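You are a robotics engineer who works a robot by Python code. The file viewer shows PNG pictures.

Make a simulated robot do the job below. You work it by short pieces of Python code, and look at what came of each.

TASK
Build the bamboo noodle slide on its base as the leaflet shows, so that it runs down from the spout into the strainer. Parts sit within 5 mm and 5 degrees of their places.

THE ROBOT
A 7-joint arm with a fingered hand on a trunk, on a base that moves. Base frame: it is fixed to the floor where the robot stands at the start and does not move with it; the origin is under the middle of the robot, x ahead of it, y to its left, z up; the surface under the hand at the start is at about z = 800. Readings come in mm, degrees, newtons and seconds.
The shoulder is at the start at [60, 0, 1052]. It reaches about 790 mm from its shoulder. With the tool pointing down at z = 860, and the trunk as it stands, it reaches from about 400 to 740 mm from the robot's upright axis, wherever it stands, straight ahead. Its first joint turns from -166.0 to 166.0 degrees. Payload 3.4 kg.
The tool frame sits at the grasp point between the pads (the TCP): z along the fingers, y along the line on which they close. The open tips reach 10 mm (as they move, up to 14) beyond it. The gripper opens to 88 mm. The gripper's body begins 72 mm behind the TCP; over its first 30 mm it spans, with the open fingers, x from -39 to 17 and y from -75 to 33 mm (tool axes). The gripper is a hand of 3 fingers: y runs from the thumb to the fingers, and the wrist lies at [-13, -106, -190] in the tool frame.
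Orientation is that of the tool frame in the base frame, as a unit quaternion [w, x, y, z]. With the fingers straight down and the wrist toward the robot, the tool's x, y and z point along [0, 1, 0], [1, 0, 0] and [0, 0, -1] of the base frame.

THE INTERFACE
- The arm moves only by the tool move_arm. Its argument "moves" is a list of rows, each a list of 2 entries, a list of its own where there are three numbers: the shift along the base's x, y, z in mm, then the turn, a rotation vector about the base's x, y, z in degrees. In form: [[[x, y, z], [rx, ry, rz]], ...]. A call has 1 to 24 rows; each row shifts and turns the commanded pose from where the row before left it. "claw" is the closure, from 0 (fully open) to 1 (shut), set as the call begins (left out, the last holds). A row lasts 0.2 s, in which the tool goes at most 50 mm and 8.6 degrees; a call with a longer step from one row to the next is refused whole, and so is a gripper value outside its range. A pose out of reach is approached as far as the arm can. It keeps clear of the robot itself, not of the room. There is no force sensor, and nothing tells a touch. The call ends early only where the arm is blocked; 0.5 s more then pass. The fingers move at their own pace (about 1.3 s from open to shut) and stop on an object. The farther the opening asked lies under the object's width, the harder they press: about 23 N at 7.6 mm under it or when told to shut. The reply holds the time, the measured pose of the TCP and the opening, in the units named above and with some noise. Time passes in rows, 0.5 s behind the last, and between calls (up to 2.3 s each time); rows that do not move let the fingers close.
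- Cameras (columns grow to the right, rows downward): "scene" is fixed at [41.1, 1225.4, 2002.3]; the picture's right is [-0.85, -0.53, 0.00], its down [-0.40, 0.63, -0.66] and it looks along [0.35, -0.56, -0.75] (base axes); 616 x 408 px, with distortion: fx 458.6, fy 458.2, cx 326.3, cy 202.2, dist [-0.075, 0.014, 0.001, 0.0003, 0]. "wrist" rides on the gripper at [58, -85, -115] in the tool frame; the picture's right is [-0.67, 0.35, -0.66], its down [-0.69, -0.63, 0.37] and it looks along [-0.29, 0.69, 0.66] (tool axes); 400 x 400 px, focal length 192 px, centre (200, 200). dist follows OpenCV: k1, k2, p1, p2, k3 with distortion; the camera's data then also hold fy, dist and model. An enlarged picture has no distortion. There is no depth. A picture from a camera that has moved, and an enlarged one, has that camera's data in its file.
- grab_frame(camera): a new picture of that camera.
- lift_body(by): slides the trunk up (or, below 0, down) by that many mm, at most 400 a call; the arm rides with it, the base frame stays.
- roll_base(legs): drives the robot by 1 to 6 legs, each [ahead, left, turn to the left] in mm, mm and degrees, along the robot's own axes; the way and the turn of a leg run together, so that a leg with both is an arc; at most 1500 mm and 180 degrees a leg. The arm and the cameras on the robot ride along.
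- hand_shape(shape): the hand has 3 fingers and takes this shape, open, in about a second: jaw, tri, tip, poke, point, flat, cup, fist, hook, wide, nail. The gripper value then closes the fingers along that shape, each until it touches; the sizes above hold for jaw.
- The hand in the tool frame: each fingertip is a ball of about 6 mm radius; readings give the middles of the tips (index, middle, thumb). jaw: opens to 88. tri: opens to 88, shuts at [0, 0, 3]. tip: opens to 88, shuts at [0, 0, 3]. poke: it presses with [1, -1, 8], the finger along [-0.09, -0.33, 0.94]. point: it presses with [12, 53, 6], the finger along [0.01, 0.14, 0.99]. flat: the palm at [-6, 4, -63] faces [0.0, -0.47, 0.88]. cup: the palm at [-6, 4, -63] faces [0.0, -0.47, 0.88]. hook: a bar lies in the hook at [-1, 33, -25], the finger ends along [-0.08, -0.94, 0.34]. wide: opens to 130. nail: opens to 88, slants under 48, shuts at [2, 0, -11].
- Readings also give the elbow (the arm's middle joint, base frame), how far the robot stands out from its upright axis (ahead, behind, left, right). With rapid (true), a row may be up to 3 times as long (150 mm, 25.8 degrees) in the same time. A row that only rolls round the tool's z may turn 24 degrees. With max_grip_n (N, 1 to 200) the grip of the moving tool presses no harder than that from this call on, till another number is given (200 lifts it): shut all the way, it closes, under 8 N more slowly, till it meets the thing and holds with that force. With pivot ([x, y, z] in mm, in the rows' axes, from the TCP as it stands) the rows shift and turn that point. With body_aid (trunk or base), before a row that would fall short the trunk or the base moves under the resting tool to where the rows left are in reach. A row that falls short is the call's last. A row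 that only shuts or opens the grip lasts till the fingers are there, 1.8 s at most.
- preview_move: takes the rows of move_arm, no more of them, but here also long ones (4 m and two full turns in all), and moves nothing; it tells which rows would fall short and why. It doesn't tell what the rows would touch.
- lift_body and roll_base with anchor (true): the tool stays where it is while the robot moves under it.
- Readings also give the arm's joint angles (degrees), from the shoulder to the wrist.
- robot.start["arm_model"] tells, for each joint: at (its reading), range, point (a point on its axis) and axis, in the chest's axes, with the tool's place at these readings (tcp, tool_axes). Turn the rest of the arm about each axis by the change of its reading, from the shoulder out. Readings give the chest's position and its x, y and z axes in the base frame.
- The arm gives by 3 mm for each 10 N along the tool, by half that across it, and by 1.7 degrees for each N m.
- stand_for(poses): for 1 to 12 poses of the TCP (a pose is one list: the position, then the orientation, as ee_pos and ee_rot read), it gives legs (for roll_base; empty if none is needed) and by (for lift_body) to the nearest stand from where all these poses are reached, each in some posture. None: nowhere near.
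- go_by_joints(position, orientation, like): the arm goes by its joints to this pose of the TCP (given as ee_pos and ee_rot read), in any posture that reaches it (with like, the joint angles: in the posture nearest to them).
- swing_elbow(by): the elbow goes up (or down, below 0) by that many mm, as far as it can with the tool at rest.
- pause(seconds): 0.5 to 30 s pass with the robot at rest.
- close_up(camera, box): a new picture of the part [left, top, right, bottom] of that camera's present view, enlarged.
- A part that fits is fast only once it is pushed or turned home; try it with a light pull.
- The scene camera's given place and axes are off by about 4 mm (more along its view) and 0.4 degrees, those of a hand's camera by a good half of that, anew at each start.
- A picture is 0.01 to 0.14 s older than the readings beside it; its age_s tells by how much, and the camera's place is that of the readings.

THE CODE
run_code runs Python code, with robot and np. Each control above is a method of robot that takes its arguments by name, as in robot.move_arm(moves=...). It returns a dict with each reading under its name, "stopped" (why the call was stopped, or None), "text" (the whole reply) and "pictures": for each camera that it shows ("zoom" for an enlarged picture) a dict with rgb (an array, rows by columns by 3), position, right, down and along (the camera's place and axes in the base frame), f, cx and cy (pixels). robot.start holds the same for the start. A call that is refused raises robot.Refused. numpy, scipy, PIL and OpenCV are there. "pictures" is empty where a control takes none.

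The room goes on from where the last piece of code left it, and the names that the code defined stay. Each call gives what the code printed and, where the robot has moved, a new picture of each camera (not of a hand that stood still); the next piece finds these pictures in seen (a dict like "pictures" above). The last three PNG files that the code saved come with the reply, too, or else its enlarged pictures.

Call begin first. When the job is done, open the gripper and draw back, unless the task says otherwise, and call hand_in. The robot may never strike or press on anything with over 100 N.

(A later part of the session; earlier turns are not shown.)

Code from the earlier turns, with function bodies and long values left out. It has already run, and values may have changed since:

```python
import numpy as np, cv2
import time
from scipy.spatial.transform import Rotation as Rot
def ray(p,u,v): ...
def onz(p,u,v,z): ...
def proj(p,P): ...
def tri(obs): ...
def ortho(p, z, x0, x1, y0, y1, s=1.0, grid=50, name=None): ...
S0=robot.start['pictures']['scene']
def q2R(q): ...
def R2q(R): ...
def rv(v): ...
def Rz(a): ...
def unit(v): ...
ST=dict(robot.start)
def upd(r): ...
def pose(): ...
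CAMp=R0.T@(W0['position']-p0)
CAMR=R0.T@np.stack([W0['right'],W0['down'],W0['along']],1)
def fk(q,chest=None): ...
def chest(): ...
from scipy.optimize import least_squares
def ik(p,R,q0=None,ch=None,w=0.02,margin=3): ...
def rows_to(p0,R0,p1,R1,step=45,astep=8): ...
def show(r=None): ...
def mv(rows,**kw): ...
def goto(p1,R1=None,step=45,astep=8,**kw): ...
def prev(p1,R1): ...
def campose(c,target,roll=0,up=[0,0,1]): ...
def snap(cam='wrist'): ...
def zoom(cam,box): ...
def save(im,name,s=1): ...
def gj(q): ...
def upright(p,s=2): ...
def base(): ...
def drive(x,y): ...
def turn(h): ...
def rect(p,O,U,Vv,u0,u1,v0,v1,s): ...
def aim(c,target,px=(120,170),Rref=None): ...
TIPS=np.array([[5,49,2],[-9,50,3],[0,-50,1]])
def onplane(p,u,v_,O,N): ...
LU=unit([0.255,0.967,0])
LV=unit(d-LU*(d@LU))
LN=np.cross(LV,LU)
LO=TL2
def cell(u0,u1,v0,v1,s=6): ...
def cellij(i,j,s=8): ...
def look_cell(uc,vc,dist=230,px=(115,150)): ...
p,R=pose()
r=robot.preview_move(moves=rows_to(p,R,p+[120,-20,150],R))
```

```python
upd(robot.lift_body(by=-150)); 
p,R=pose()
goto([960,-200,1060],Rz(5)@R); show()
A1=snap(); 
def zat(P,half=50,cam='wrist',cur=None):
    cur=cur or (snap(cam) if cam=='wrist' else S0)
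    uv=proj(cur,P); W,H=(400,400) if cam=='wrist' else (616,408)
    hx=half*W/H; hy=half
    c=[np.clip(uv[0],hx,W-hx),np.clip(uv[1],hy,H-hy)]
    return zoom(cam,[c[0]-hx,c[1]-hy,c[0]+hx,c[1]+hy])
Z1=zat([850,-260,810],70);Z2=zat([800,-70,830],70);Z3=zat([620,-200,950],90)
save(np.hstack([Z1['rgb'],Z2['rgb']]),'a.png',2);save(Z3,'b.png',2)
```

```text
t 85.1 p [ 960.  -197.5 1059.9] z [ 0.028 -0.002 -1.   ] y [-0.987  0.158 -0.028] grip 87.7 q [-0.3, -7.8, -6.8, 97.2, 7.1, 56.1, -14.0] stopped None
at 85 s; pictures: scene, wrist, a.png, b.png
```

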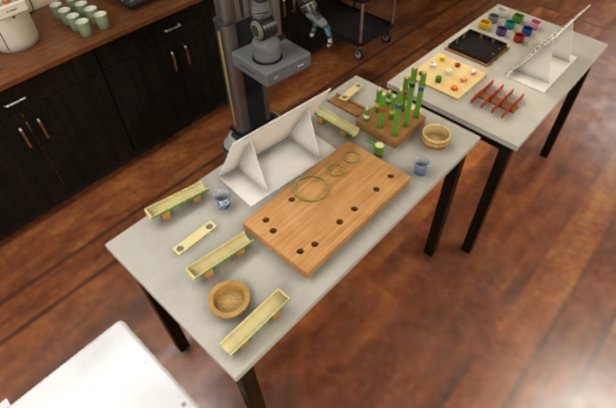

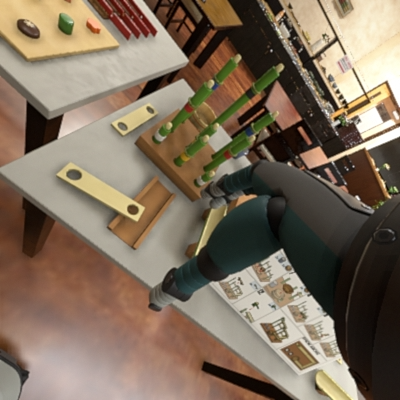

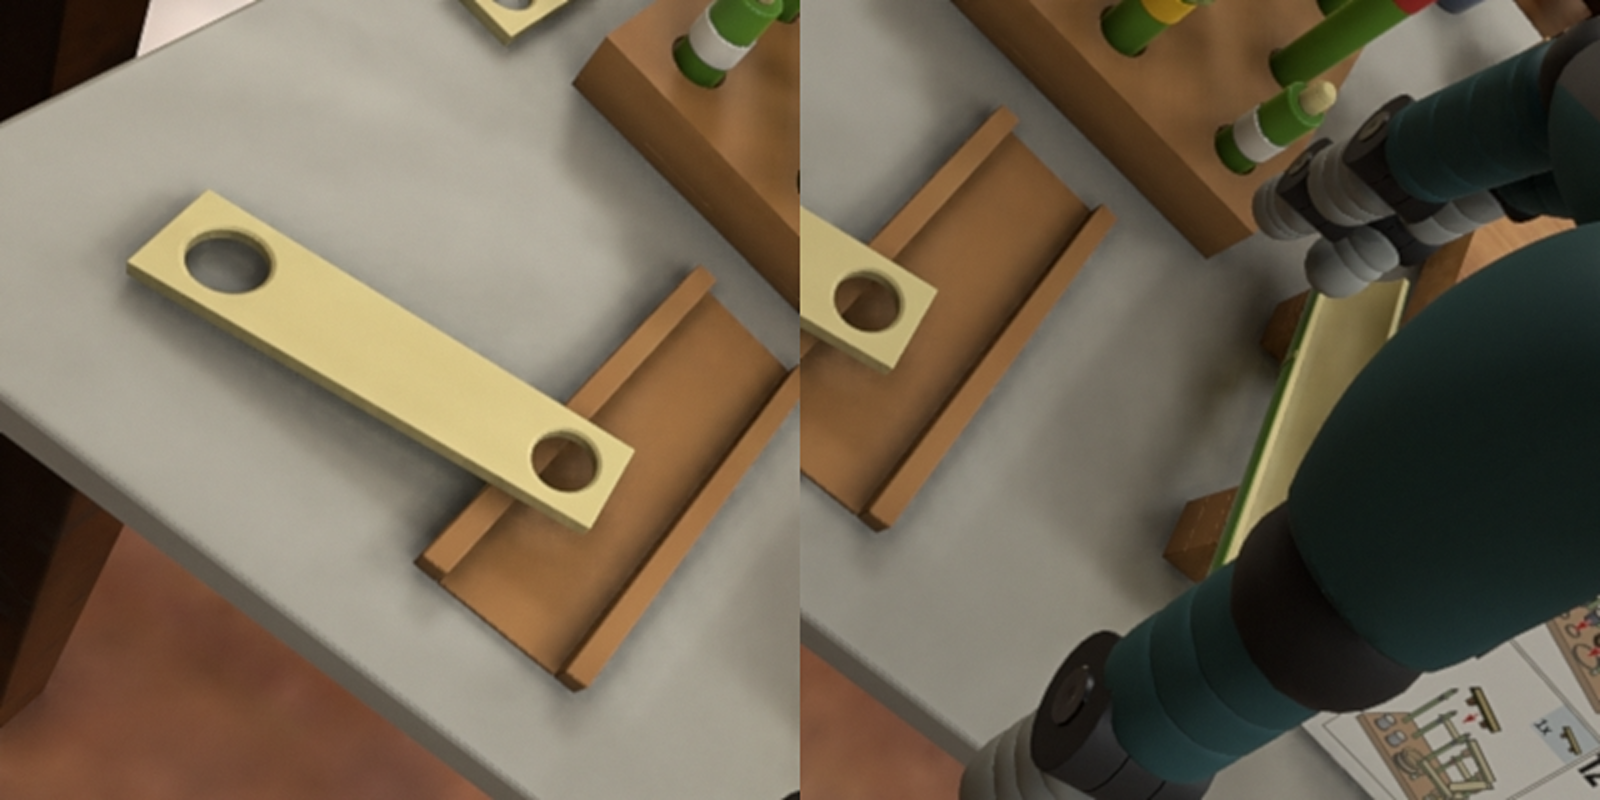

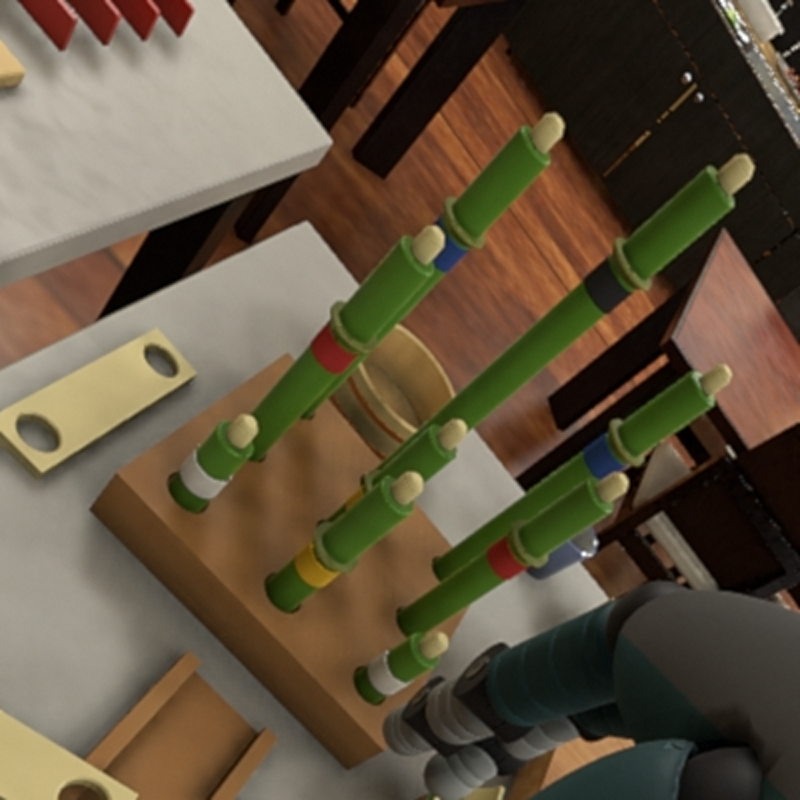

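```python
p,R=pose()
goto([1010,-260,1130]); upd(robot.lift_body(by=100)); show()
def chk(r):
    assert not r['stopped'], r['stopped']
def trip_back():
    chk(turn(171)); chk(drive(1180,-1250)); chk(drive(1000,-2100)); chk(drive(100,-2120)); chk(turn(-90)); chk(turn(-9)); chk(drive(-580,-1950)); chk(drive(-330,-250))
def trip_out():
    chk(turn(-9)); chk(drive(-330,-250)); chk(drive(-580,-1950)); chk(drive(100,-2120)); chk(turn(-99)); chk(turn(171)); chk(drive(1000,-2100)); chk(drive(1180,-1250)); chk(drive(1450,-400))
t0=time.time()
trip_back(); print(time.time()-t0); show()
```

```text
t 88.0 p [1010.  -262.  1229.1] z [ 0.029 -0.004 -1.   ] y [-0.987  0.158 -0.03 ] grip 87.7 q [-1.9, -18.0, 0.3, 92.7, 1.8, 70.0, -3.0] stopped None
base [1407.2 -329.6  171. ] None
base [ 1178.8 -1230.2   170.1] None
base [ 1004.3 -2102.5   170.7] None
base [   86.  -2107.2   170.1] None
base [   84.8 -2111.5   -89.3] None
base [   84.2 -2112.4    -9.8] None
base [ -569.1 -1949.6    -9.9] None
base [-325.9 -261.8  -10.2] None
20.89192795753479
t 124.1 p [  74.  -304.5 1229.3] z [-0.027 -0.    -1.   ] y [ 0.995 -0.092 -0.027] grip 87.7 q [-1.9, -18.0, 0.3, 92.6, 1.8, 70.1, -3.0] stopped None
at 124 s; pictures: scene, wrist
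```

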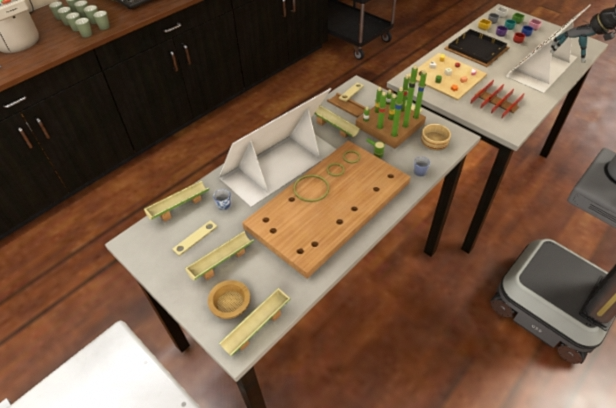

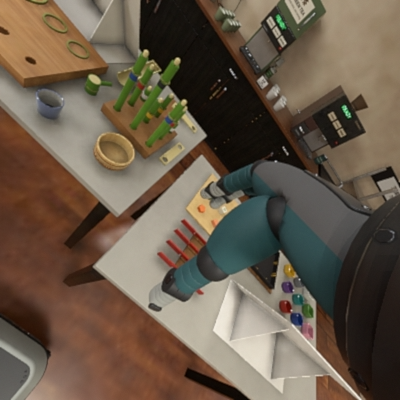

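```python
drive(-100,300); drive(50,290)
def Rdown(yaw,tilt=0,roll=0):
    # yaw: heading of tool y in the base frame; tilt about tool x (fingers swing toward +y for >0), roll about tool y
    R=Rz(yaw)@np.array([[0,1,0],[1,0,0],[0,0,-1.]])
    return R@rv([-tilt,0,0])@rv([0,roll,0])
print(Rdown(0,10,0))
goto([450,230,1100],Rdown(-9)); show()
upd(robot.lift_body(by=-40))
goto([470,200,1010],Rdown(-9)); show()
C1=snap(); ortho(C1,830,380,850,-20,640,1.5,50,'a.png');
```

```text
base [-94.5 298.3 -10.9] None
base [ 43.9 296.6 -11. ] None
[[ 0.          0.98480775  0.17364818]
 [ 1.          0.          0.        ]
 [ 0.          0.17364818 -0.98480775]]
t 130.5 p [ 449.5  231.4 1100. ] z [ 0.006  0.002 -1.   ] y [ 0.988 -0.155  0.005] grip 87.7 q [-0.7, -22.9, -0.8, 121.5, 1.5, 44.2, -2.7] stopped None
t 132.6 p [ 471.8  201.8 1009.2] z [-0.003 -0.003 -1.   ] y [ 0.987 -0.158 -0.003] grip 87.7 q [-1.3, -14.3, -5.9, 123.8, 4.5, 33.9, -9.8] stopped None
at 133 s; pictures: scene, wrist, a.png
```

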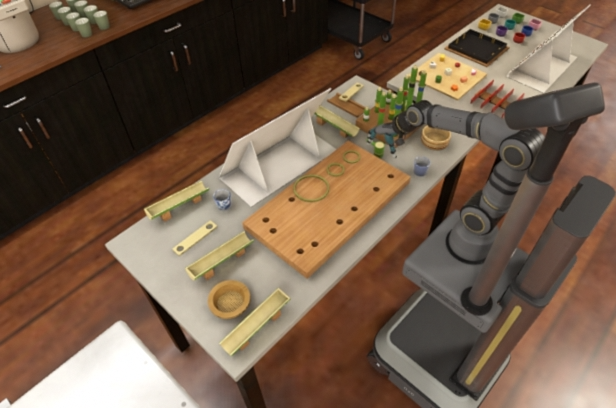

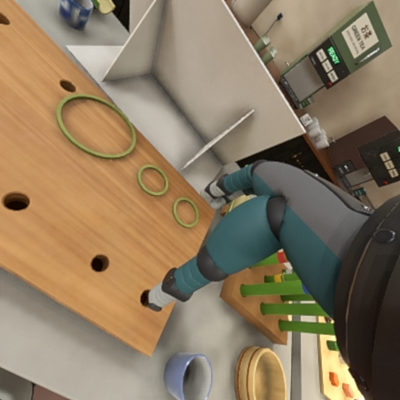

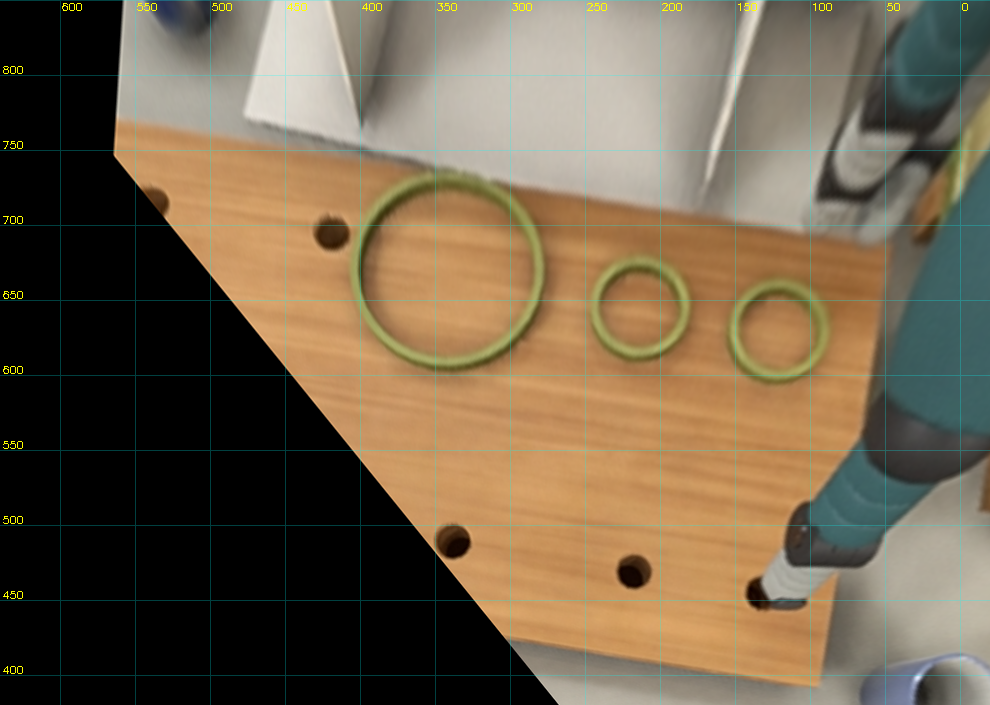

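```python
from scipy import ndimage as ndi
def samp(p,P,img=None):
    uv=proj(p,P); im=p['rgb'].astype(np.float32) if img is None else img
    # pixel centres: test convention via PIX offset
    co=[uv[...,1]-PIX,uv[...,0]-PIX]
    if im.ndim==2: return ndi.map_coordinates(im,co,order=1,mode='nearest')
    return np.stack([ndi.map_coordinates(im[...,k],co,order=1,mode='nearest') for k in range(3)],-1)
PIX=0.5
def circfit(p,c,r0,dr=5,sign=1,feat=None,fixr=False,it=2,angs=None):
    c=np.array(c,float); r=r0
    img=(feat or (lambda a:a[...,0]))(p['rgb'].astype(np.float32))
    for k in range(it):
        th=np.radians(np.arange(0,360,4) if angs is None else angs); rr=np.arange(r-dr,r+dr,0.05)
        P=c+np.stack([np.outer(np.cos(th),rr),np.outer(np.sin(th),rr),np.zeros((len(th),len(rr)))],-1)
        I=samp(p,P,img); g=sign*ndi.gaussian_filter1d(I,8,axis=1,order=1,mode='nearest')
        j=g.argmax(1); pts=P[np.arange(len(th)),j,:2]
        f=lambda a:np.hypot(*(pts-a[:2]).T)-(r0 if fixr else a[2])
        s=least_squares(f,[c[0],c[1],r],loss='cauchy',f_scale=0.3); c[:2]=s.x[:2]; r=r0 if fixr else s.x[2]
        dr=max(1.5,dr/2.5)
    return c,r,float(np.median(abs(f(s.x))))
for i in range(5):
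    zz=zat([470,218,830],35,cur=C1); c,r,e=circfit(zz,[470,218,830],11.5)
    print(zz['position'],zz['along'],zz['f'],zz['cx'],zz['cy'],c.round(2),round(r,2),round(e,2))
save(zz,'a.png',2)
r=robot.grab_frame(camera='wrist'); print(r.keys())
```

```text
[ 397.1  272.  1124.9] [ 0.6394 -0.3912 -0.6619] 1096.2 771.4 -154.3 [468.97 216.21 830.  ] 11.44 0.0
[ 397.1  272.  1124.9] [ 0.6394 -0.3912 -0.6619] 1096.2 771.4 -154.3 [468.97 216.21 830.  ] 11.44 0.0
[ 397.1  272.  1124.9] [ 0.6394 -0.3912 -0.6619] 1096.2 771.4 -154.3 [468.97 216.21 830.  ] 11.44 0.01
[ 397.1  272.  1124.9] [ 0.6394 -0.3912 -0.6619] 1096.2 771.4 -154.3 [468.97 216.21 830.  ] 11.44 0.01
[ 397.1  272.  1124.9] [ 0.6394 -0.3912 -0.6619] 1096.2 771.4 -154.3 [468.97 216.21 830.  ] 11.44 0.01
dict_keys(['stopped', 'text', 'taken', 'pictures'])
at 133 s; pictures: a.png
```

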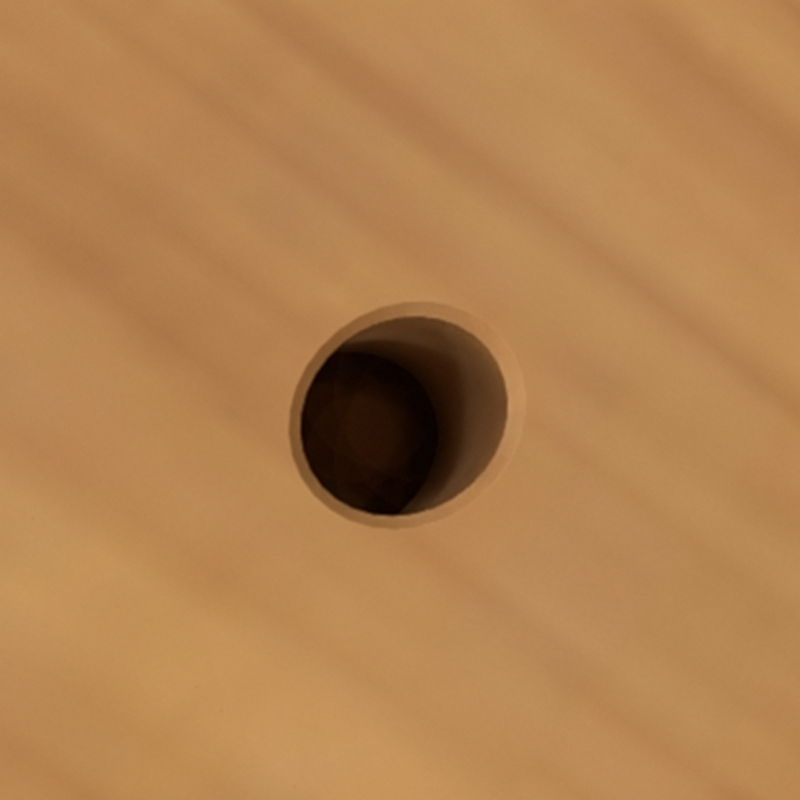

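```python
t0=time.time();L=[]
for i in range(14):
    r=upd(robot.pause(seconds=0.5)); p,R=pose()
    pf,Rf,_,_=fk(r['joint angles'],chest())
    L.append(np.r_[p,np.degrees(Rot.from_matrix(R@Rdown(-9).T).as_rotvec()),pf,r['chest position'],r['robot x, y, heading'],r['joint angles']])
L=np.array(L); np.set_printoptions(suppress=True,linewidth=170,precision=3)
print(L.mean(0));print(L.std(0)); print(time.time()-t0); print(r['text'])
print(L[:,:6])
```

```text
[ 471.6    201.393 1009.5     -0.149    0.174   -0.083  471.965  199.021 1008.934   44.1    292.9   1009.2     43.7    296.5    -11.      -1.3    -14.4     -6.
  123.8      4.5     33.9     -9.8  ]
[0.    0.026 0.    0.    0.    0.    0.    0.    0.    0.    0.    0.    0.    0.    0.    0.    0.    0.    0.    0.    0.    0.   ]
6.430575132369995
t: 139.7
ee_pos: [471.6, 201.4, 1009.5]
ee_rot: [0.0, 0.761, 0.649, -0.002]
grip_width: 87.7
shape: jaw
fingertips: [[5.2, 48.7, 2.1], [-8.6, 50.0, 2.8], [0.2, -50.1, 0.5]]
joint angles: [-1.3, -14.4, -6.0, 123.8, 4.5, 33.9, -9.8]
elbow: [71.9, 284.2, 1271.5]
trunk travel left (down, up): [-483.0, 107.0]
robot x, y, heading: [43.7, 296.5, -11.0]
stands out: [501.0, 276.0, 266.0, 274.0]
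chest position: [44.1, 292.9, 1009.2]
chest axes: [[0.982, -0.1891, 0.0006], [0.1891, 0.982, -0.0005], [-0.0005, 0.0006, 1.0]]
[[ 471.6    201.3   1009.5     -0.149    0.174   -0.083]
 [ 471.6    201.4   1009.5     -0.149    0.174   -0.083]
 [ 471.6    201.4   1009.5     -0.149    0.174   -0.083]
 [ 471.6    201.4   1009.5     -0.149    0.174   -0.083]
 [ 471.6    201.4   1009.5     -0.149    0.174   -0.083]
 [ 471.6    201.4   1009.5     -0.149    0.174   -0.083]
 [ 471.6    201.4   1009.5     -0.149    0.174   -0.083]
 [ 471.6    201.4   1009.5     -0.149    0.174   -0.083]
 [ 471.6    201.4   1009.5     -0.149    0.174   -0.083]
 [ 471.6    201.4   1009.5     -0.149    0.174   -0.083]
 [ 471.6    201.4   1009.5     -0.149    0.174   -0.083]
 [ 471.6    201.4   1009.5     -0.149    0.174   -0.083]
 [ 471.6    201.4   1009.5     -0.149    0.174   -0.083]
 [ 471.6    201.4   1009.5     -0.149    0.174   -0.083]]
at 140 s; pictures: scene, wrist
```

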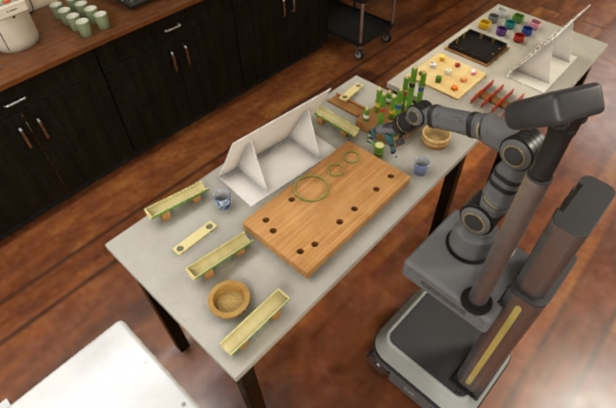

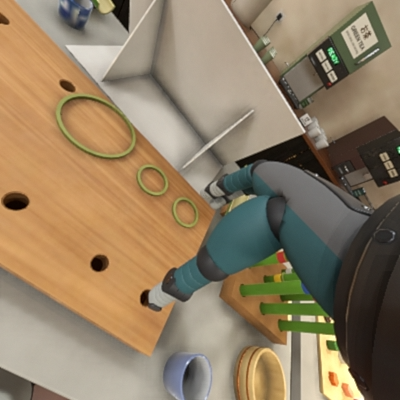

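```python
hp=[(391,176),(376,189),(354,208),(339,222),(315,244),(301,251),(273,231),(266,220),(291,199)]
H0=np.array([onz(S0,u,v_,830) for u,v_ in hp]); 
SOBS=[]
for i,h in enumerate(H0):
    zz=zat(h,34,'scene'); c,r,e=circfit(zz,h,11.4); H0[i]=c; SOBS.append((zz,i,proj(zz,c),r)); print(i,c.round(1),round(r,2),round(e,2))
HANDPOLY=np.array([(195,185),(250,155),(310,165),(400,185),(400,400),(335,400),(325,320),(280,262),(225,290),(160,318),(142,300),(165,262),(215,218),(198,205)],np.int32)
def free(uv,m=8):
    return m<uv[0]<400-m and m<uv[1]<400-m and cv2.pointPolygonTest(HANDPOLY,(float(uv[0]),float(uv[1])),True)<-m
def settle(): upd(robot.pause(seconds=0.5))
OBS=[];NV=[0]
def collect():
    settle(); cur=snap(); out=[]
    for i,h in enumerate(H0):
        if (h-cur['position'])@cur['along']<50: continue
        uv=proj(cur,h)
        d=unit(h-cur['position'])
        if not free(uv,14) or -d[2]<0.55: continue
        zz=zat(h,34,cur=cur); c,r,e=circfit(zz,h,11.4,dr=7,it=3)
        if abs(r-11.4)<0.7 and e<0.15:
            zz=dict(zz); uvz=proj(zz,c); zz.pop('rgb'); OBS.append((zz,i,uvz,r,NV[0],pose())); out.append((i,(c-h).round(1)[:2].tolist(),round(r,2)))
    print(NV[0],out); NV[0]+=1
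collect()
for (P,yaw,tilt,roll) in [([470,330,1010],-9,0,0),([520,480,1010],-9,0,0),([540,420,960],-9,0,0),([520,350,1020],35,0,0),([500,220,1020],60,0,0),([520,400,1020],-50,0,0)]:
    goto(P,Rdown(yaw,tilt,roll)); collect()
show()
```

```text
0 [465.5 115.  830. ] 11.33 0.05
1 [479.7 199.8 830. ] 11.35 0.05
2 [499.5 319.6 830. ] 11.36 0.05
3 [512.  394.4 830. ] 11.34 0.05
4 [531.7 514.3 830. ] 11.36 0.05
5 [555.1 561.5 830. ] 11.37 0.05
6 [675.  541.1 830. ] 11.4 0.05
7 [722.6 517.4 830. ] 11.41 0.05
8 [702.7 397.6 830. ] 11.39 0.07
0 []
1 []
2 []
3 []
4 []
5 []
6 []
t 153.1 p [ 522.2  398.4 1021.5] z [ 0.004 -0.005 -1.   ] y [ 0.643 -0.766  0.006] grip 87.7 q [80.9, -26.1, 105.3, 94.7, -10.3, 63.4, 72.0] stopped None
at 153 s; pictures: scene, wrist, 195_zoom.png, 199_zoom.png, 200_zoom.png
```

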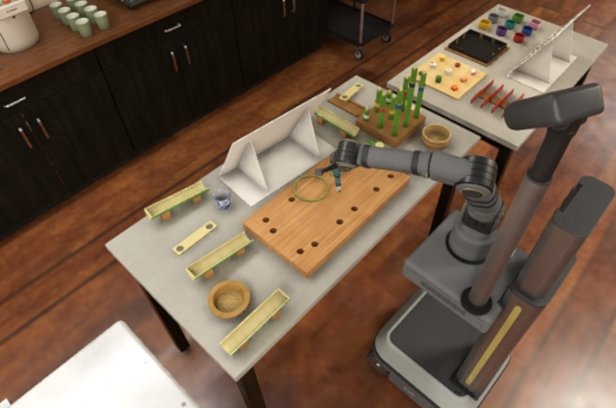

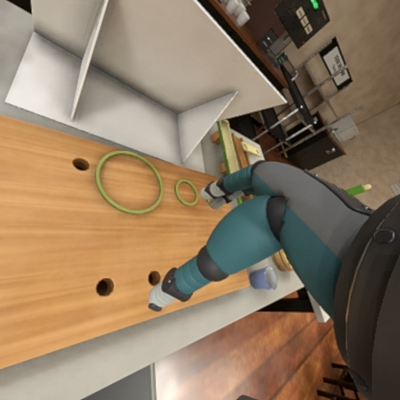

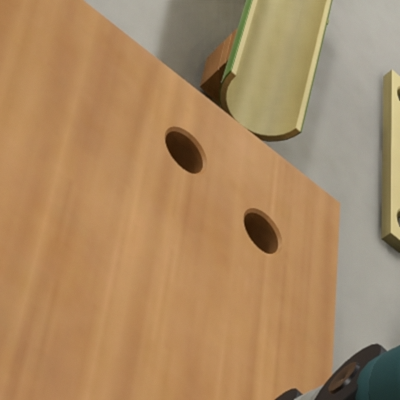

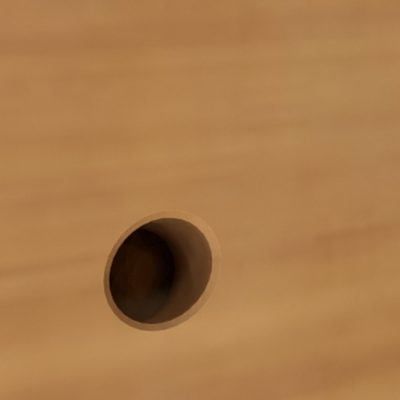

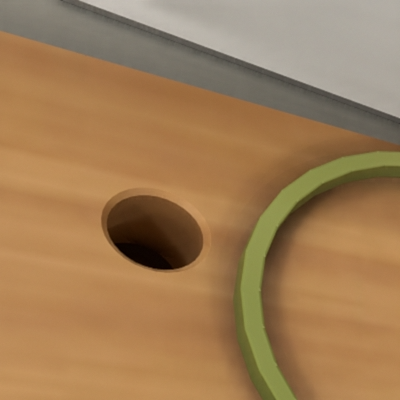

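```python
def coarse(p,h,r0=11.4,W=30):
    g=np.arange(-W-15,W+15,0.5); X,Y=np.meshgrid(g,g)
    I=samp(p,np.stack([h[0]+X,h[1]+Y,np.full_like(X,h[2])],-1),p['rgb'][...,0].astype(np.float32)).astype(np.float32)
    k=np.arange(-15,15.1,0.5);KX,KY=np.meshgrid(k,k);T=(np.hypot(KX,KY)>r0).astype(np.float32)
    m=cv2.matchTemplate(I,T,cv2.TM_CCOEFF); j=np.unravel_index(m.argmax(),m.shape)
    return np.array([h[0]+g[j[1]+30],h[1]+g[j[0]+30],h[2]])
cur=snap()
for i in (3,8):
    zz=zat(H0[i],34,cur=cur); c,r,e=circfit(zz,coarse(zz,H0[i]),11.4); 
    print(c,r,e,tri([(zz,*proj(zz,c)),(SOBS[i][0],*SOBS[i][2])]))
```

```text
[499.544 405.544 830.   ] 11.455608374109662 0.005398802700539385 (array([500.732, 414.306, 858.217]), [0.0, 0.0])
[691.843 409.872 830.   ] 11.490247534858918 0.008404562798357773 (array([684.163, 415.734, 853.011]), [4.9, 4.9])
at 153 s; pictures: 203_zoom.png, 204_zoom.png
```

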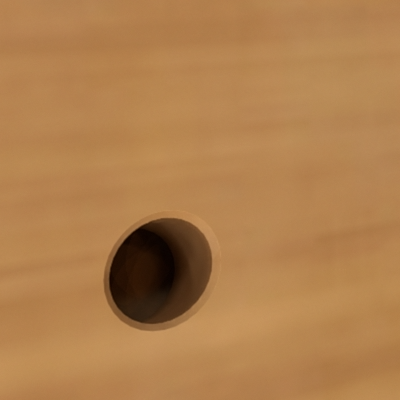

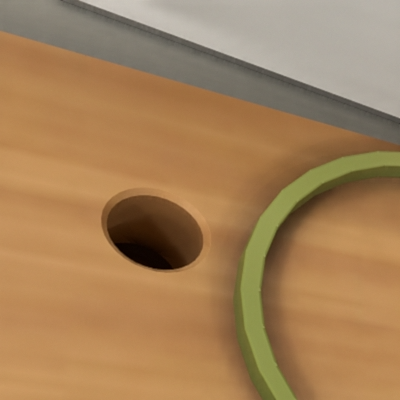

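```python
H0=np.array([onz(SOBS[i][0],*SOBS[i][2],838)+[-7,8,0] for i in range(9)])
OBS=[];NV=[0]
def collect():
    settle(); cur=snap(); out=[]
    for i,h in enumerate(H0):
        if (h-cur['position'])@cur['along']<50: continue
        uv=proj(cur,h)
        d=unit(h-cur['position'])
        if not free(uv,14) or -d[2]<0.55: continue
        zz=zat(h,34,cur=cur); c,r,e=circfit(zz,coarse(zz,h,11.2,18),11.2,dr=3,it=2)
        if abs(r-11.2)<0.9 and e<0.1:
            zz=dict(zz); uvz=proj(zz,c); zz.pop('rgb'); OBS.append((zz,i,uvz,r/(cur['position'][2]-h[2]),NV[0],pose())); out.append((i,(c-h).round(1)[:2].tolist(),round(float(r),2)))
    print(NV[0],out); NV[0]+=1
collect()
for (P,yaw,tilt,roll) in [([500,280,980],-35,0,0),([470,200,1010],-9,0,0),([470,330,1010],-9,0,0),([520,480,1010],-9,0,0),([540,420,940],-9,0,0),([520,350,1020],35,0,0),([500,220,1020],50,0,0),([490,150,930],0,0,0),([500,330,1020],-9,-25,0),([560,400,1000],-9,15,0),([520,400,1000],0,0,20),([520,400,1000],0,0,-25),([560,350,1150],-9,-15,0)]:
    goto(P,Rdown(yaw,tilt,roll)); collect()
show()
```

```text
0 [(3, [-2.0, 0.1], 11.15), (8, [-4.2, 1.1], 11.17)]
1 [(2, [-2.6, 1.6], 11.15), (8, [-5.3, 1.8], 11.16)]
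2 [(1, [-1.9, 1.7], 11.14), (2, [-2.1, 0.3], 11.13), (8, [-4.4, 0.7], 11.14)]
3 [(0, [-2.4, 2.8], 11.21), (2, [-2.8, 1.1], 11.14), (3, [-3.0, 0.3], 11.13), (6, [-5.1, -1.0], 11.13), (7, [-5.7, -0.2], 11.1), (8, [-5.3, 1.3], 11.15)]
4 [(0, [-1.5, 3.8], 11.06), (1, [-1.7, 3.4], 11.15), (2, [-2.0, 2.4], 11.19), (4, [-2.4, 0.2], 11.13), (5, [-2.8, -0.1], 11.14), (6, [-4.0, 0.7], 11.18), (7, [-4.4, 1.4], 11.19)]
5 [(1, [-1.1, 5.9], 11.05), (2, [-1.5, 3.8], 11.1), (3, [-1.8, 2.5], 11.08), (4, [-2.1, 0.3], 11.08), (6, [-4.5, 0.7], 11.14), (7, [-5.2, 1.6], 11.12), (8, [-4.9, 3.4], 11.12)]
6 [(2, [-2.8, 3.0], 11.11), (3, [-3.0, 2.0], 11.11), (4, [-3.0, 0.3], 11.12), (5, [-3.4, -0.0], 11.12), (6, [-4.7, 1.0], 11.11), (7, [-5.3, 1.7], 11.09), (8, [-5.3, 3.1], 11.14)]
7 [(0, [-2.7, 4.3], 11.12), (1, [-2.8, 3.2], 11.12), (2, [-2.9, 1.8], 11.12), (3, [-3.0, 1.0], 11.13), (4, [-2.9, -0.1], 11.09), (5, [-3.1, -0.2], 11.03)]
8 [(1, [-3.3, 1.8], 11.16)]
9 [(2, [-2.1, 2.1], 11.13), (3, [-2.2, 1.4], 11.11), (4, [-2.3, -0.1], 11.14), (6, [-3.9, 0.4], 11.17), (7, [-4.4, 1.2], 11.19), (8, [-4.2, 2.4], 11.17)]
10 [(3, [-2.8, 1.6], 11.17), (6, [-4.6, 0.4], 11.2), (7, [-5.2, 1.2], 11.18), (8, [-4.8, 2.4], 11.2)]
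11 [(2, [-2.1, 1.9], 11.17), (4, [-2.1, -0.1], 11.16), (5, [-2.3, -0.4], 11.16), (6, [-3.5, 0.4], 11.19), (7, [-3.9, 1.0], 11.16)]
12 [(1, [-1.3, 4.7], 11.1), (2, [-1.7, 3.0], 11.15), (3, [-2.0, 1.9], 11.14), (6, [-4.2, 0.9], 11.2), (7, [-4.7, 1.7], 11.15), (8, [-4.5, 3.1], 11.14)]
13 [(0, [-1.6, 2.6], 11.2), (2, [-2.0, 1.3], 11.13), (3, [-2.2, 0.7], 11.09), (6, [-3.9, 0.3], 11.15), (7, [-4.3, 1.0], 11.14), (8, [-4.0, 2.1], 11.12)]
t 178.9 p [ 559.4  350.  1148.1] z [-0.254  0.042 -0.966] y [ 0.954 -0.157 -0.257] grip 87.7 q [117.2, -41.1, 89.0, 56.9, 48.8, 92.9, -5.6] stopped None
at 179 s; pictures: scene, wrist, 312_zoom.png, 313_zoom.png, 314_zoom.png
```

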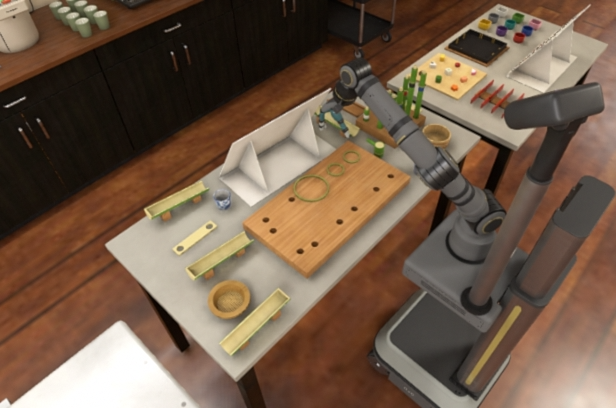

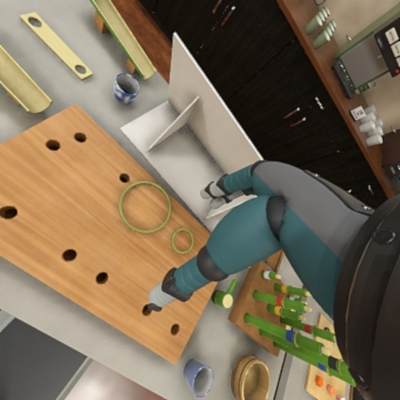

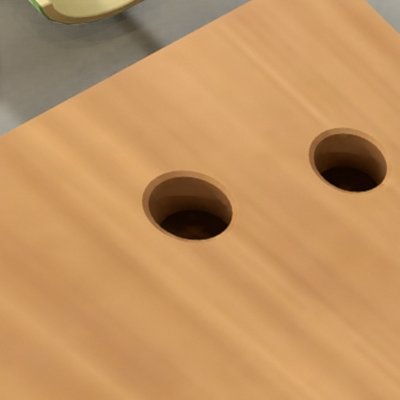

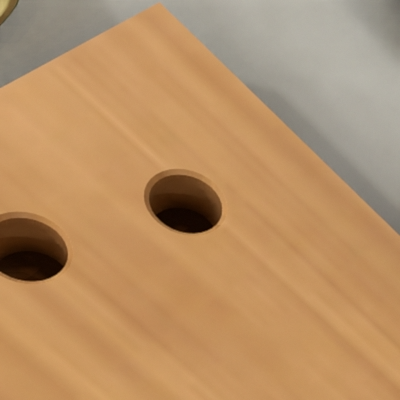

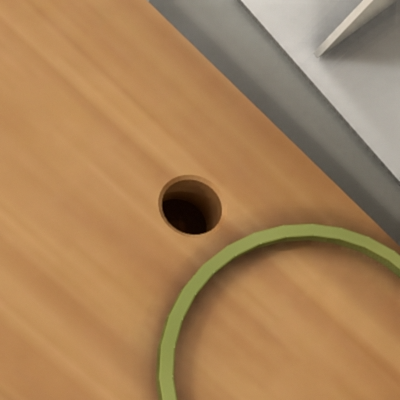

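```python
def corr(p,x):
    C=np.stack([p['right'],p['down'],p['along']],1); U,_,Vt=np.linalg.svd(C); C=U@Vt
    q=dict(p); q['position']=np.array(p['position'])+C@x[:3]; C2=C@rv(x[3:6])
    q['right'],q['down'],q['along']=C2.T
    return q
def resid(x,pv=False):
    H=np.c_[x[6:24].reshape(9,2),np.full(9,x[24])]; out=[]
    for zz,i,uv,rr,nv,_ in OBS:
        q=corr(zz,x[:6])
        if pv:
            e=x[26+6*nv:32+6*nv]; q['position']=q['position']+e[:3]; Rr=rv(e[3:])
            for k in('right','down','along'): q[k]=Rr@q[k]
        o,d=ray(q,*uv); P=onz(q,*uv,x[24]); out+=list((P-H[i])[:2]/(0.08 if pv else 1))
        out.append((rr*(q['position'][2]-x[24])-x[25])/(0.06 if pv else 0.3))
    if pv: out+=list((x[26:].reshape(-1,6)/[.4,.4,.4,.08,.08,.08]).ravel())
    out+=list(x[:3]/3)+list(x[3:6]/0.3)
    return np.array(out)
x0=np.r_[np.zeros(6),H0[:,:2].ravel(),838,11.1]
s=least_squares(resid,x0); print(s.x[:6],s.x[24:26]); e=resid(s.x)[:-6].reshape(-1,3); print(e.std(0))
s2=least_squares(lambda x:resid(x,True),np.r_[s.x,np.zeros(6*NV[0])]); print(s2.x[:6],s2.x[24:26]); print(s2.x[26:].reshape(-1,6))
print(resid(s2.x,True)[:3*len(OBS)].reshape(-1,3).std(0))
cov=np.linalg.inv(s2.jac.T@s2.jac); print(np.sqrt(np.diag(cov))[:26])
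H=np.c_[s2.x[6:24].reshape(9,2),np.full(9,s2.x[24])]; print(H)
d=H[4]-H[0]; ang=np.degrees(np.arctan2(d[1],d[0])); print(ang); print((H-H[0])@Rz(ang))
```

```text
[-0.041  0.877 -0.95  -0.062 -0.095  0.048] [835.863  11.235]
[0.409 0.435 0.128]
[ 0.586  0.42  -1.207 -0.099 -0.117  0.028] [836.396  11.245]
[[-0.108  0.237 -0.046  0.051  0.017 -0.007]
 [ 0.2   -0.328 -0.148 -0.064 -0.017 -0.017]
 [-0.322  0.162  0.034  0.044  0.04   0.004]
 [ 0.088  0.209  0.039  0.075 -0.037  0.03 ]
 [ 0.268  0.24   0.003  0.039  0.036 -0.028]
 [-0.444  0.064  0.615 -0.073  0.02  -0.033]
 [ 0.024 -0.335  0.585 -0.023 -0.009  0.019]
 [-0.106 -0.067  0.571 -0.064  0.026  0.039]
 [ 0.346  0.022 -0.021  0.004 -0.056 -0.002]
 [-0.099 -0.257 -0.38  -0.014  0.017  0.031]
 [ 0.528 -0.253 -0.235  0.023 -0.058  0.021]
 [-0.114  0.172 -0.521  0.018 -0.017  0.019]
 [-0.471  0.227 -0.036 -0.077  0.004 -0.028]
 [ 0.211 -0.091 -0.461  0.027 -0.046 -0.051]]
[0.235 0.24  0.599]
[0.495 0.411 0.552 0.054 0.043 0.053 0.438 0.437 0.389 0.368 0.359 0.323 0.366 0.335 0.414 0.411 0.441 0.458 0.443 0.465 0.461 0.467 0.399 0.381 0.67  0.017]
[[452.342 132.387 836.396]
 [466.35  216.446 836.396]
 [486.105 335.012 836.396]
 [498.454 409.113 836.396]
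 [518.208 527.635 836.396]
 [541.274 574.56  836.396]
 [659.8   554.832 836.396]
 [706.785 531.777 836.396]
 [687.043 413.244 836.396]]
80.538867105763
[[   0.       0.       0.   ]
 [  85.219    0.       0.   ]
 [ 205.419    0.004    0.   ]
 [ 280.542    0.003    0.   ]
 [ 400.699    0.       0.   ]
 [ 450.777  -15.038    0.   ]
 [ 450.801 -135.195    0.   ]
 [ 435.783 -185.33     0.   ]
 [ 315.617 -185.342    0.   ]]
at 179 s; pictures: none, as the robot has not moved
```

```python
PAT=np.array([[0,0],[85,0],[205,0],[280,0],[400,0],[450,-15],[450,-135],[435,-185],[315,-185]],float)
def holes(b): return np.c_[PAT@Rz(b[2])[:2,:2].T+b[:2],np.full(9,b[3])]
def res3(y):
    x=np.r_[y[:6],holes(y[6:10])[:,:2].ravel(),y[9],y[10],y[11:]]
    return resid(x,True)
s3=least_squares(res3,np.r_[s2.x[:6],H[0,:2],ang,836.4,11.24,s2.x[26:]]); print(s3.x[:11],s3.cost,s2.cost)
WC=s3.x[:6]; BRD=s3.x[6:10].copy(); H=holes(BRD); print(H)
def sres(x):
    return np.r_[np.concatenate([(proj(corr(zz,x),H[i])-uv)/0.15 for zz,i,uv,r in SOBS]),x[:3]/[4,4,8],x[3:]/0.4]
ss=least_squares(sres,np.zeros(6)); SC=ss.x; print(SC,sres(SC).round(1))
_snap=snap;_zoom=zoom
def snap(cam='wrist'): return corr(_snap(cam),WC if cam=='wrist' else SC)
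def zoom(cam,box): return corr(_zoom(cam,box),WC if cam=='wrist' else SC)
S0c=corr(S0,SC)
CAMR0=CAMR.copy();CAMp0=CAMp.copy()
def zat(P,half=50,cam='wrist',cur=None):
    cur=cur or (snap(cam) if cam=='wrist' else S0c)
    uv=proj(cur,P); W,Hh=(400,400) if cam=='wrist' else (616,408)
    hx=half*W/Hh; hy=half
    c=[np.clip(uv[0],hx,W-hx),np.clip(uv[1],hy,Hh-hy)]
    return zoom(cam,[c[0]-hx,c[1]-hy,c[0]+hx,c[1]+hy])
q,e1,e2=ik(np.array([480,150,1180]),Rdown(-9),[0,-10,0,90,0,60,0]); print(q,e1,e2)
gj(q); print(ST['elbow'])
```

```text
[  0.764   0.347  -0.878  -0.108  -0.147   0.042 452.49  132.865  80.532 836.762  11.229] 34.30225551034406 31.86696652425766
[[452.49  132.865 836.762]
 [466.473 216.707 836.762]
 [486.213 335.072 836.762]
 [498.551 409.05  836.762]
 [518.291 527.415 836.762]
 [541.312 574.267 836.762]
 [659.677 554.526 836.762]
 [706.528 531.505 836.762]
 [686.788 413.14  836.762]]
[ 0.2    0.568 -2.673 -0.394  0.139 -0.16 ] [ 0.5 -0.8  0.   0.3 -0.5  0.7 -0.1  0.9 -0.2 -1.   0.6  0.2  0.6 -1.1 -0.6  0.7 -0.4  0.2  0.   0.1 -0.3 -1.   0.3 -0.4]
[  3.987  -7.738  -9.161  85.968   8.742  65.948 -16.347] 0.0025556137788241514 0.0019186293995022503
t 182.8 p [ 479.2  150.  1180.6] z [-0.    -0.003 -1.   ] y [ 0.987 -0.158  0.   ] grip 87.7 q [5.3, -7.2, -7.9, 85.1, 8.7, 66.3, -16.2] stopped None
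[104.9, 276.9, 1275.2]
at 183 s; pictures: scene, wrist
```

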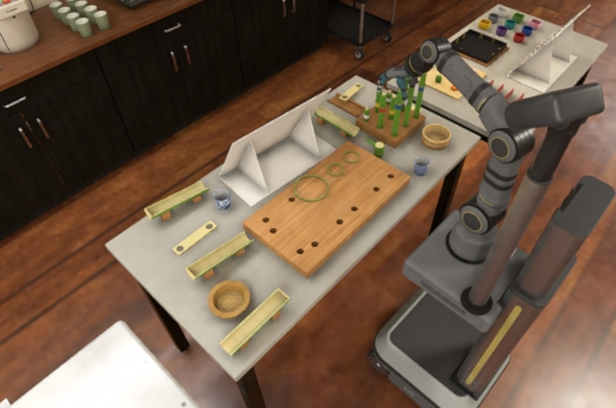

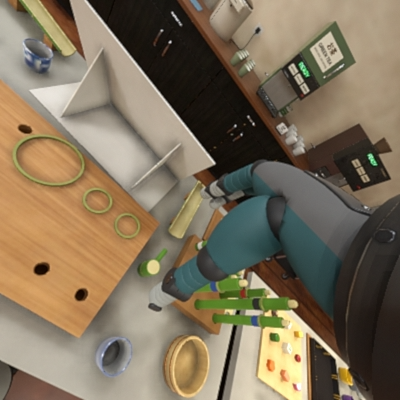

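```python
drive(20,80); turn(-9.5)
upd(robot.lift_body(by=80))
YAW=BRD[2]-90
def gp(p,R,qref=None):
    q,e1,e2=ik(np.array(p,float),R,qref if qref is not None else ST['joint angles']); assert e1<1 and e2<0.5,(e1,e2)
    r=upd(robot.go_by_joints(position=list(map(float,p)),orientation=R2q(R),like=list(map(float,q)))); show(); return r
show()
goto([470,-180,1220],Rdown(YAW-10,-10)); settle(); show()
K1=snap(); Z1=zat([560,-170,1000],95,cur=K1); save(Z1,'a.png',2)
Zs=zat([620,-180,950],45,'scene'); save(Zs,'b.png',2)
```

```text
base [ 21.1  77.6 -10.8] None
base [25.  76.6 -9.5] None
t 186.9 p [ 461.1  -55.6 1258.7] z [ 0.001 -0.004 -1.   ] y [ 0.991 -0.133  0.002] grip 87.7 q [4.7, -7.2, -8.4, 85.3, 8.6, 66.1, -16.1] stopped None
t 188.6 p [ 468.5 -180.  1222.6] z [-0.167  0.06  -0.984] y [ 0.927 -0.33  -0.177] grip 87.7 q [14.4, 14.8, -16.9, 64.2, 13.4, 76.5, -20.1] stopped None
at 189 s; pictures: scene, wrist, a.png, b.png
```

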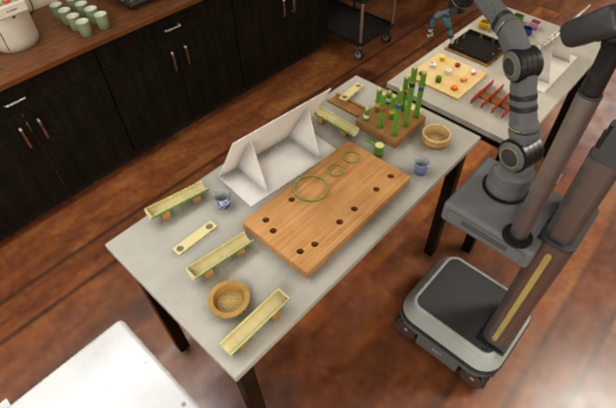

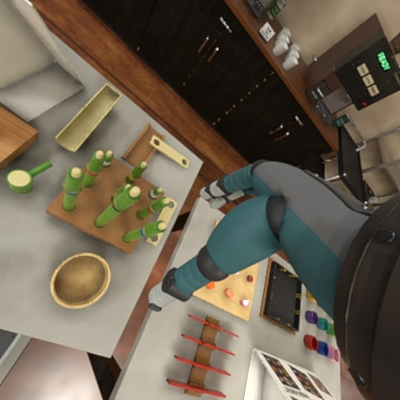

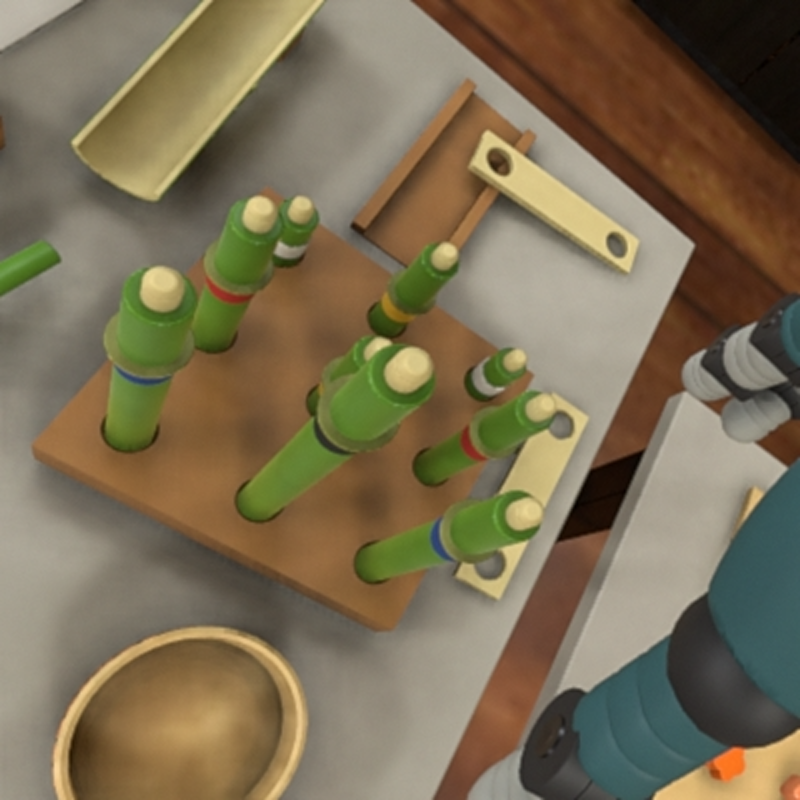

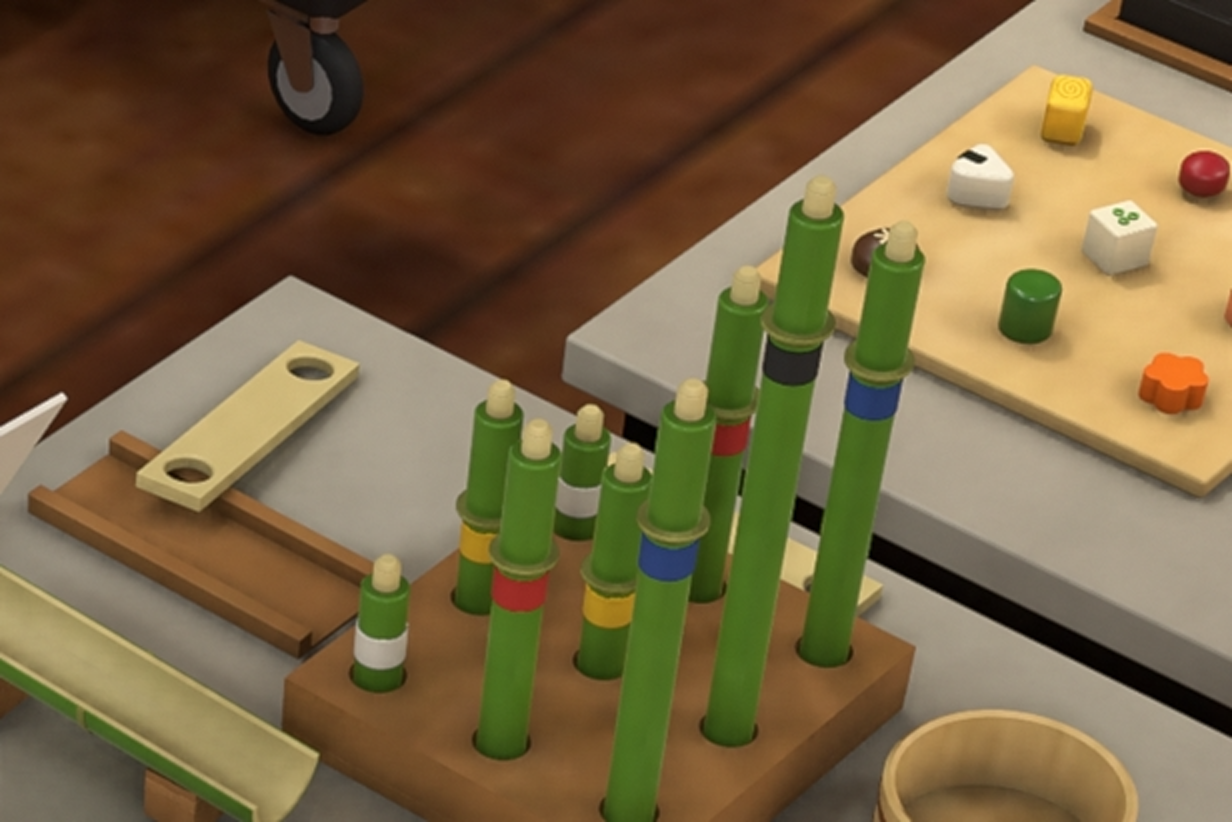

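```python
names=['black','blueL','blueR','redL','redR','yelM','yelF','whiteL','whiteR']
wt=[(411,366),(163,285),(527,513),(261,212),(544,407),(380,346),(447,253),(302,207),(517,359)]
stp=[(821,182),(693,385),(903,227),(538,425),(747,271),(630,450),(501,385),(387,560),(590,410)]
TIP={}
for n,a,b in zip(names,wt,stp):
    X,e=tri([(Z1,a[0]/2,a[1]/2),(Zs,b[0]/2,b[1]/2)]); TIP[n]=X; print(n,X.round(1),e)
for n,a,b in [('black',(260,500),(730,729)),('blueL',(130,430),(630,812)),('blueR',(376,563),(825,653)),('redL',(214,333),(502,742)),('whiteL',(288,250),(379,677))]:
    print(n,tri([(Z1,a[0]/2,a[1]/2),(Zs,b[0]/2,b[1]/2)]))
print(tri([(Z1,693/2,245/2),(Zs,291/2,277/2)]))
goto([470,-90,1200],Rdown(YAW-45,0)); settle(); show()
K2=snap(); Z2=zat([560,-170,1000],95,cur=K2); save(Z2,'a.png',2)
```

```text
black [ 529.7 -147.8 1114.6] [0.3, 0.3]
blueL [ 542.5  -75.8 1057.4] [0.1, 0.1]
blueR [ 516.9 -219.8 1060. ] [0.3, 0.3]
redL [ 611.2  -87.1 1005.2] [0.8, 0.8]
redR [ 585.5 -232.4 1007.6] [0.9, 0.9]
yelM [ 599.2 -159.   955. ] [0.3, 0.3]
yelF [ 667.6 -171.4  954.6] [0.8, 0.8]
whiteL [680.1 -98.2 901.8] [0.8, 0.8]
whiteR [ 654.4 -243.9  903.7] [1.0, 1.0]
black (array([ 530.328, -149.185,  838.716]), [0.9, 0.9])
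blueL (array([542.79 , -75.674, 837.671]), [0.7, 0.7])
blueR (array([ 518.264, -223.905,  836.519]), [1.0, 1.0])
redL (array([612.325, -88.198, 837.4  ]), [0.6, 0.6])
whiteL (array([ 682.569, -101.764,  835.15 ]), [1.2, 1.2])
(array([ 894.957, -399.064,  803.47 ]), [0.5, 0.5])
t 190.6 p [ 470.9  -88.9 1199.8] z [ 0.003 -0.001 -1.   ] y [ 0.581 -0.814  0.003] grip 87.7 q [-3.7, -3.8, -7.4, 93.0, -26.8, 63.7, 47.4] stopped None
at 191 s; pictures: scene, wrist, a.png
```

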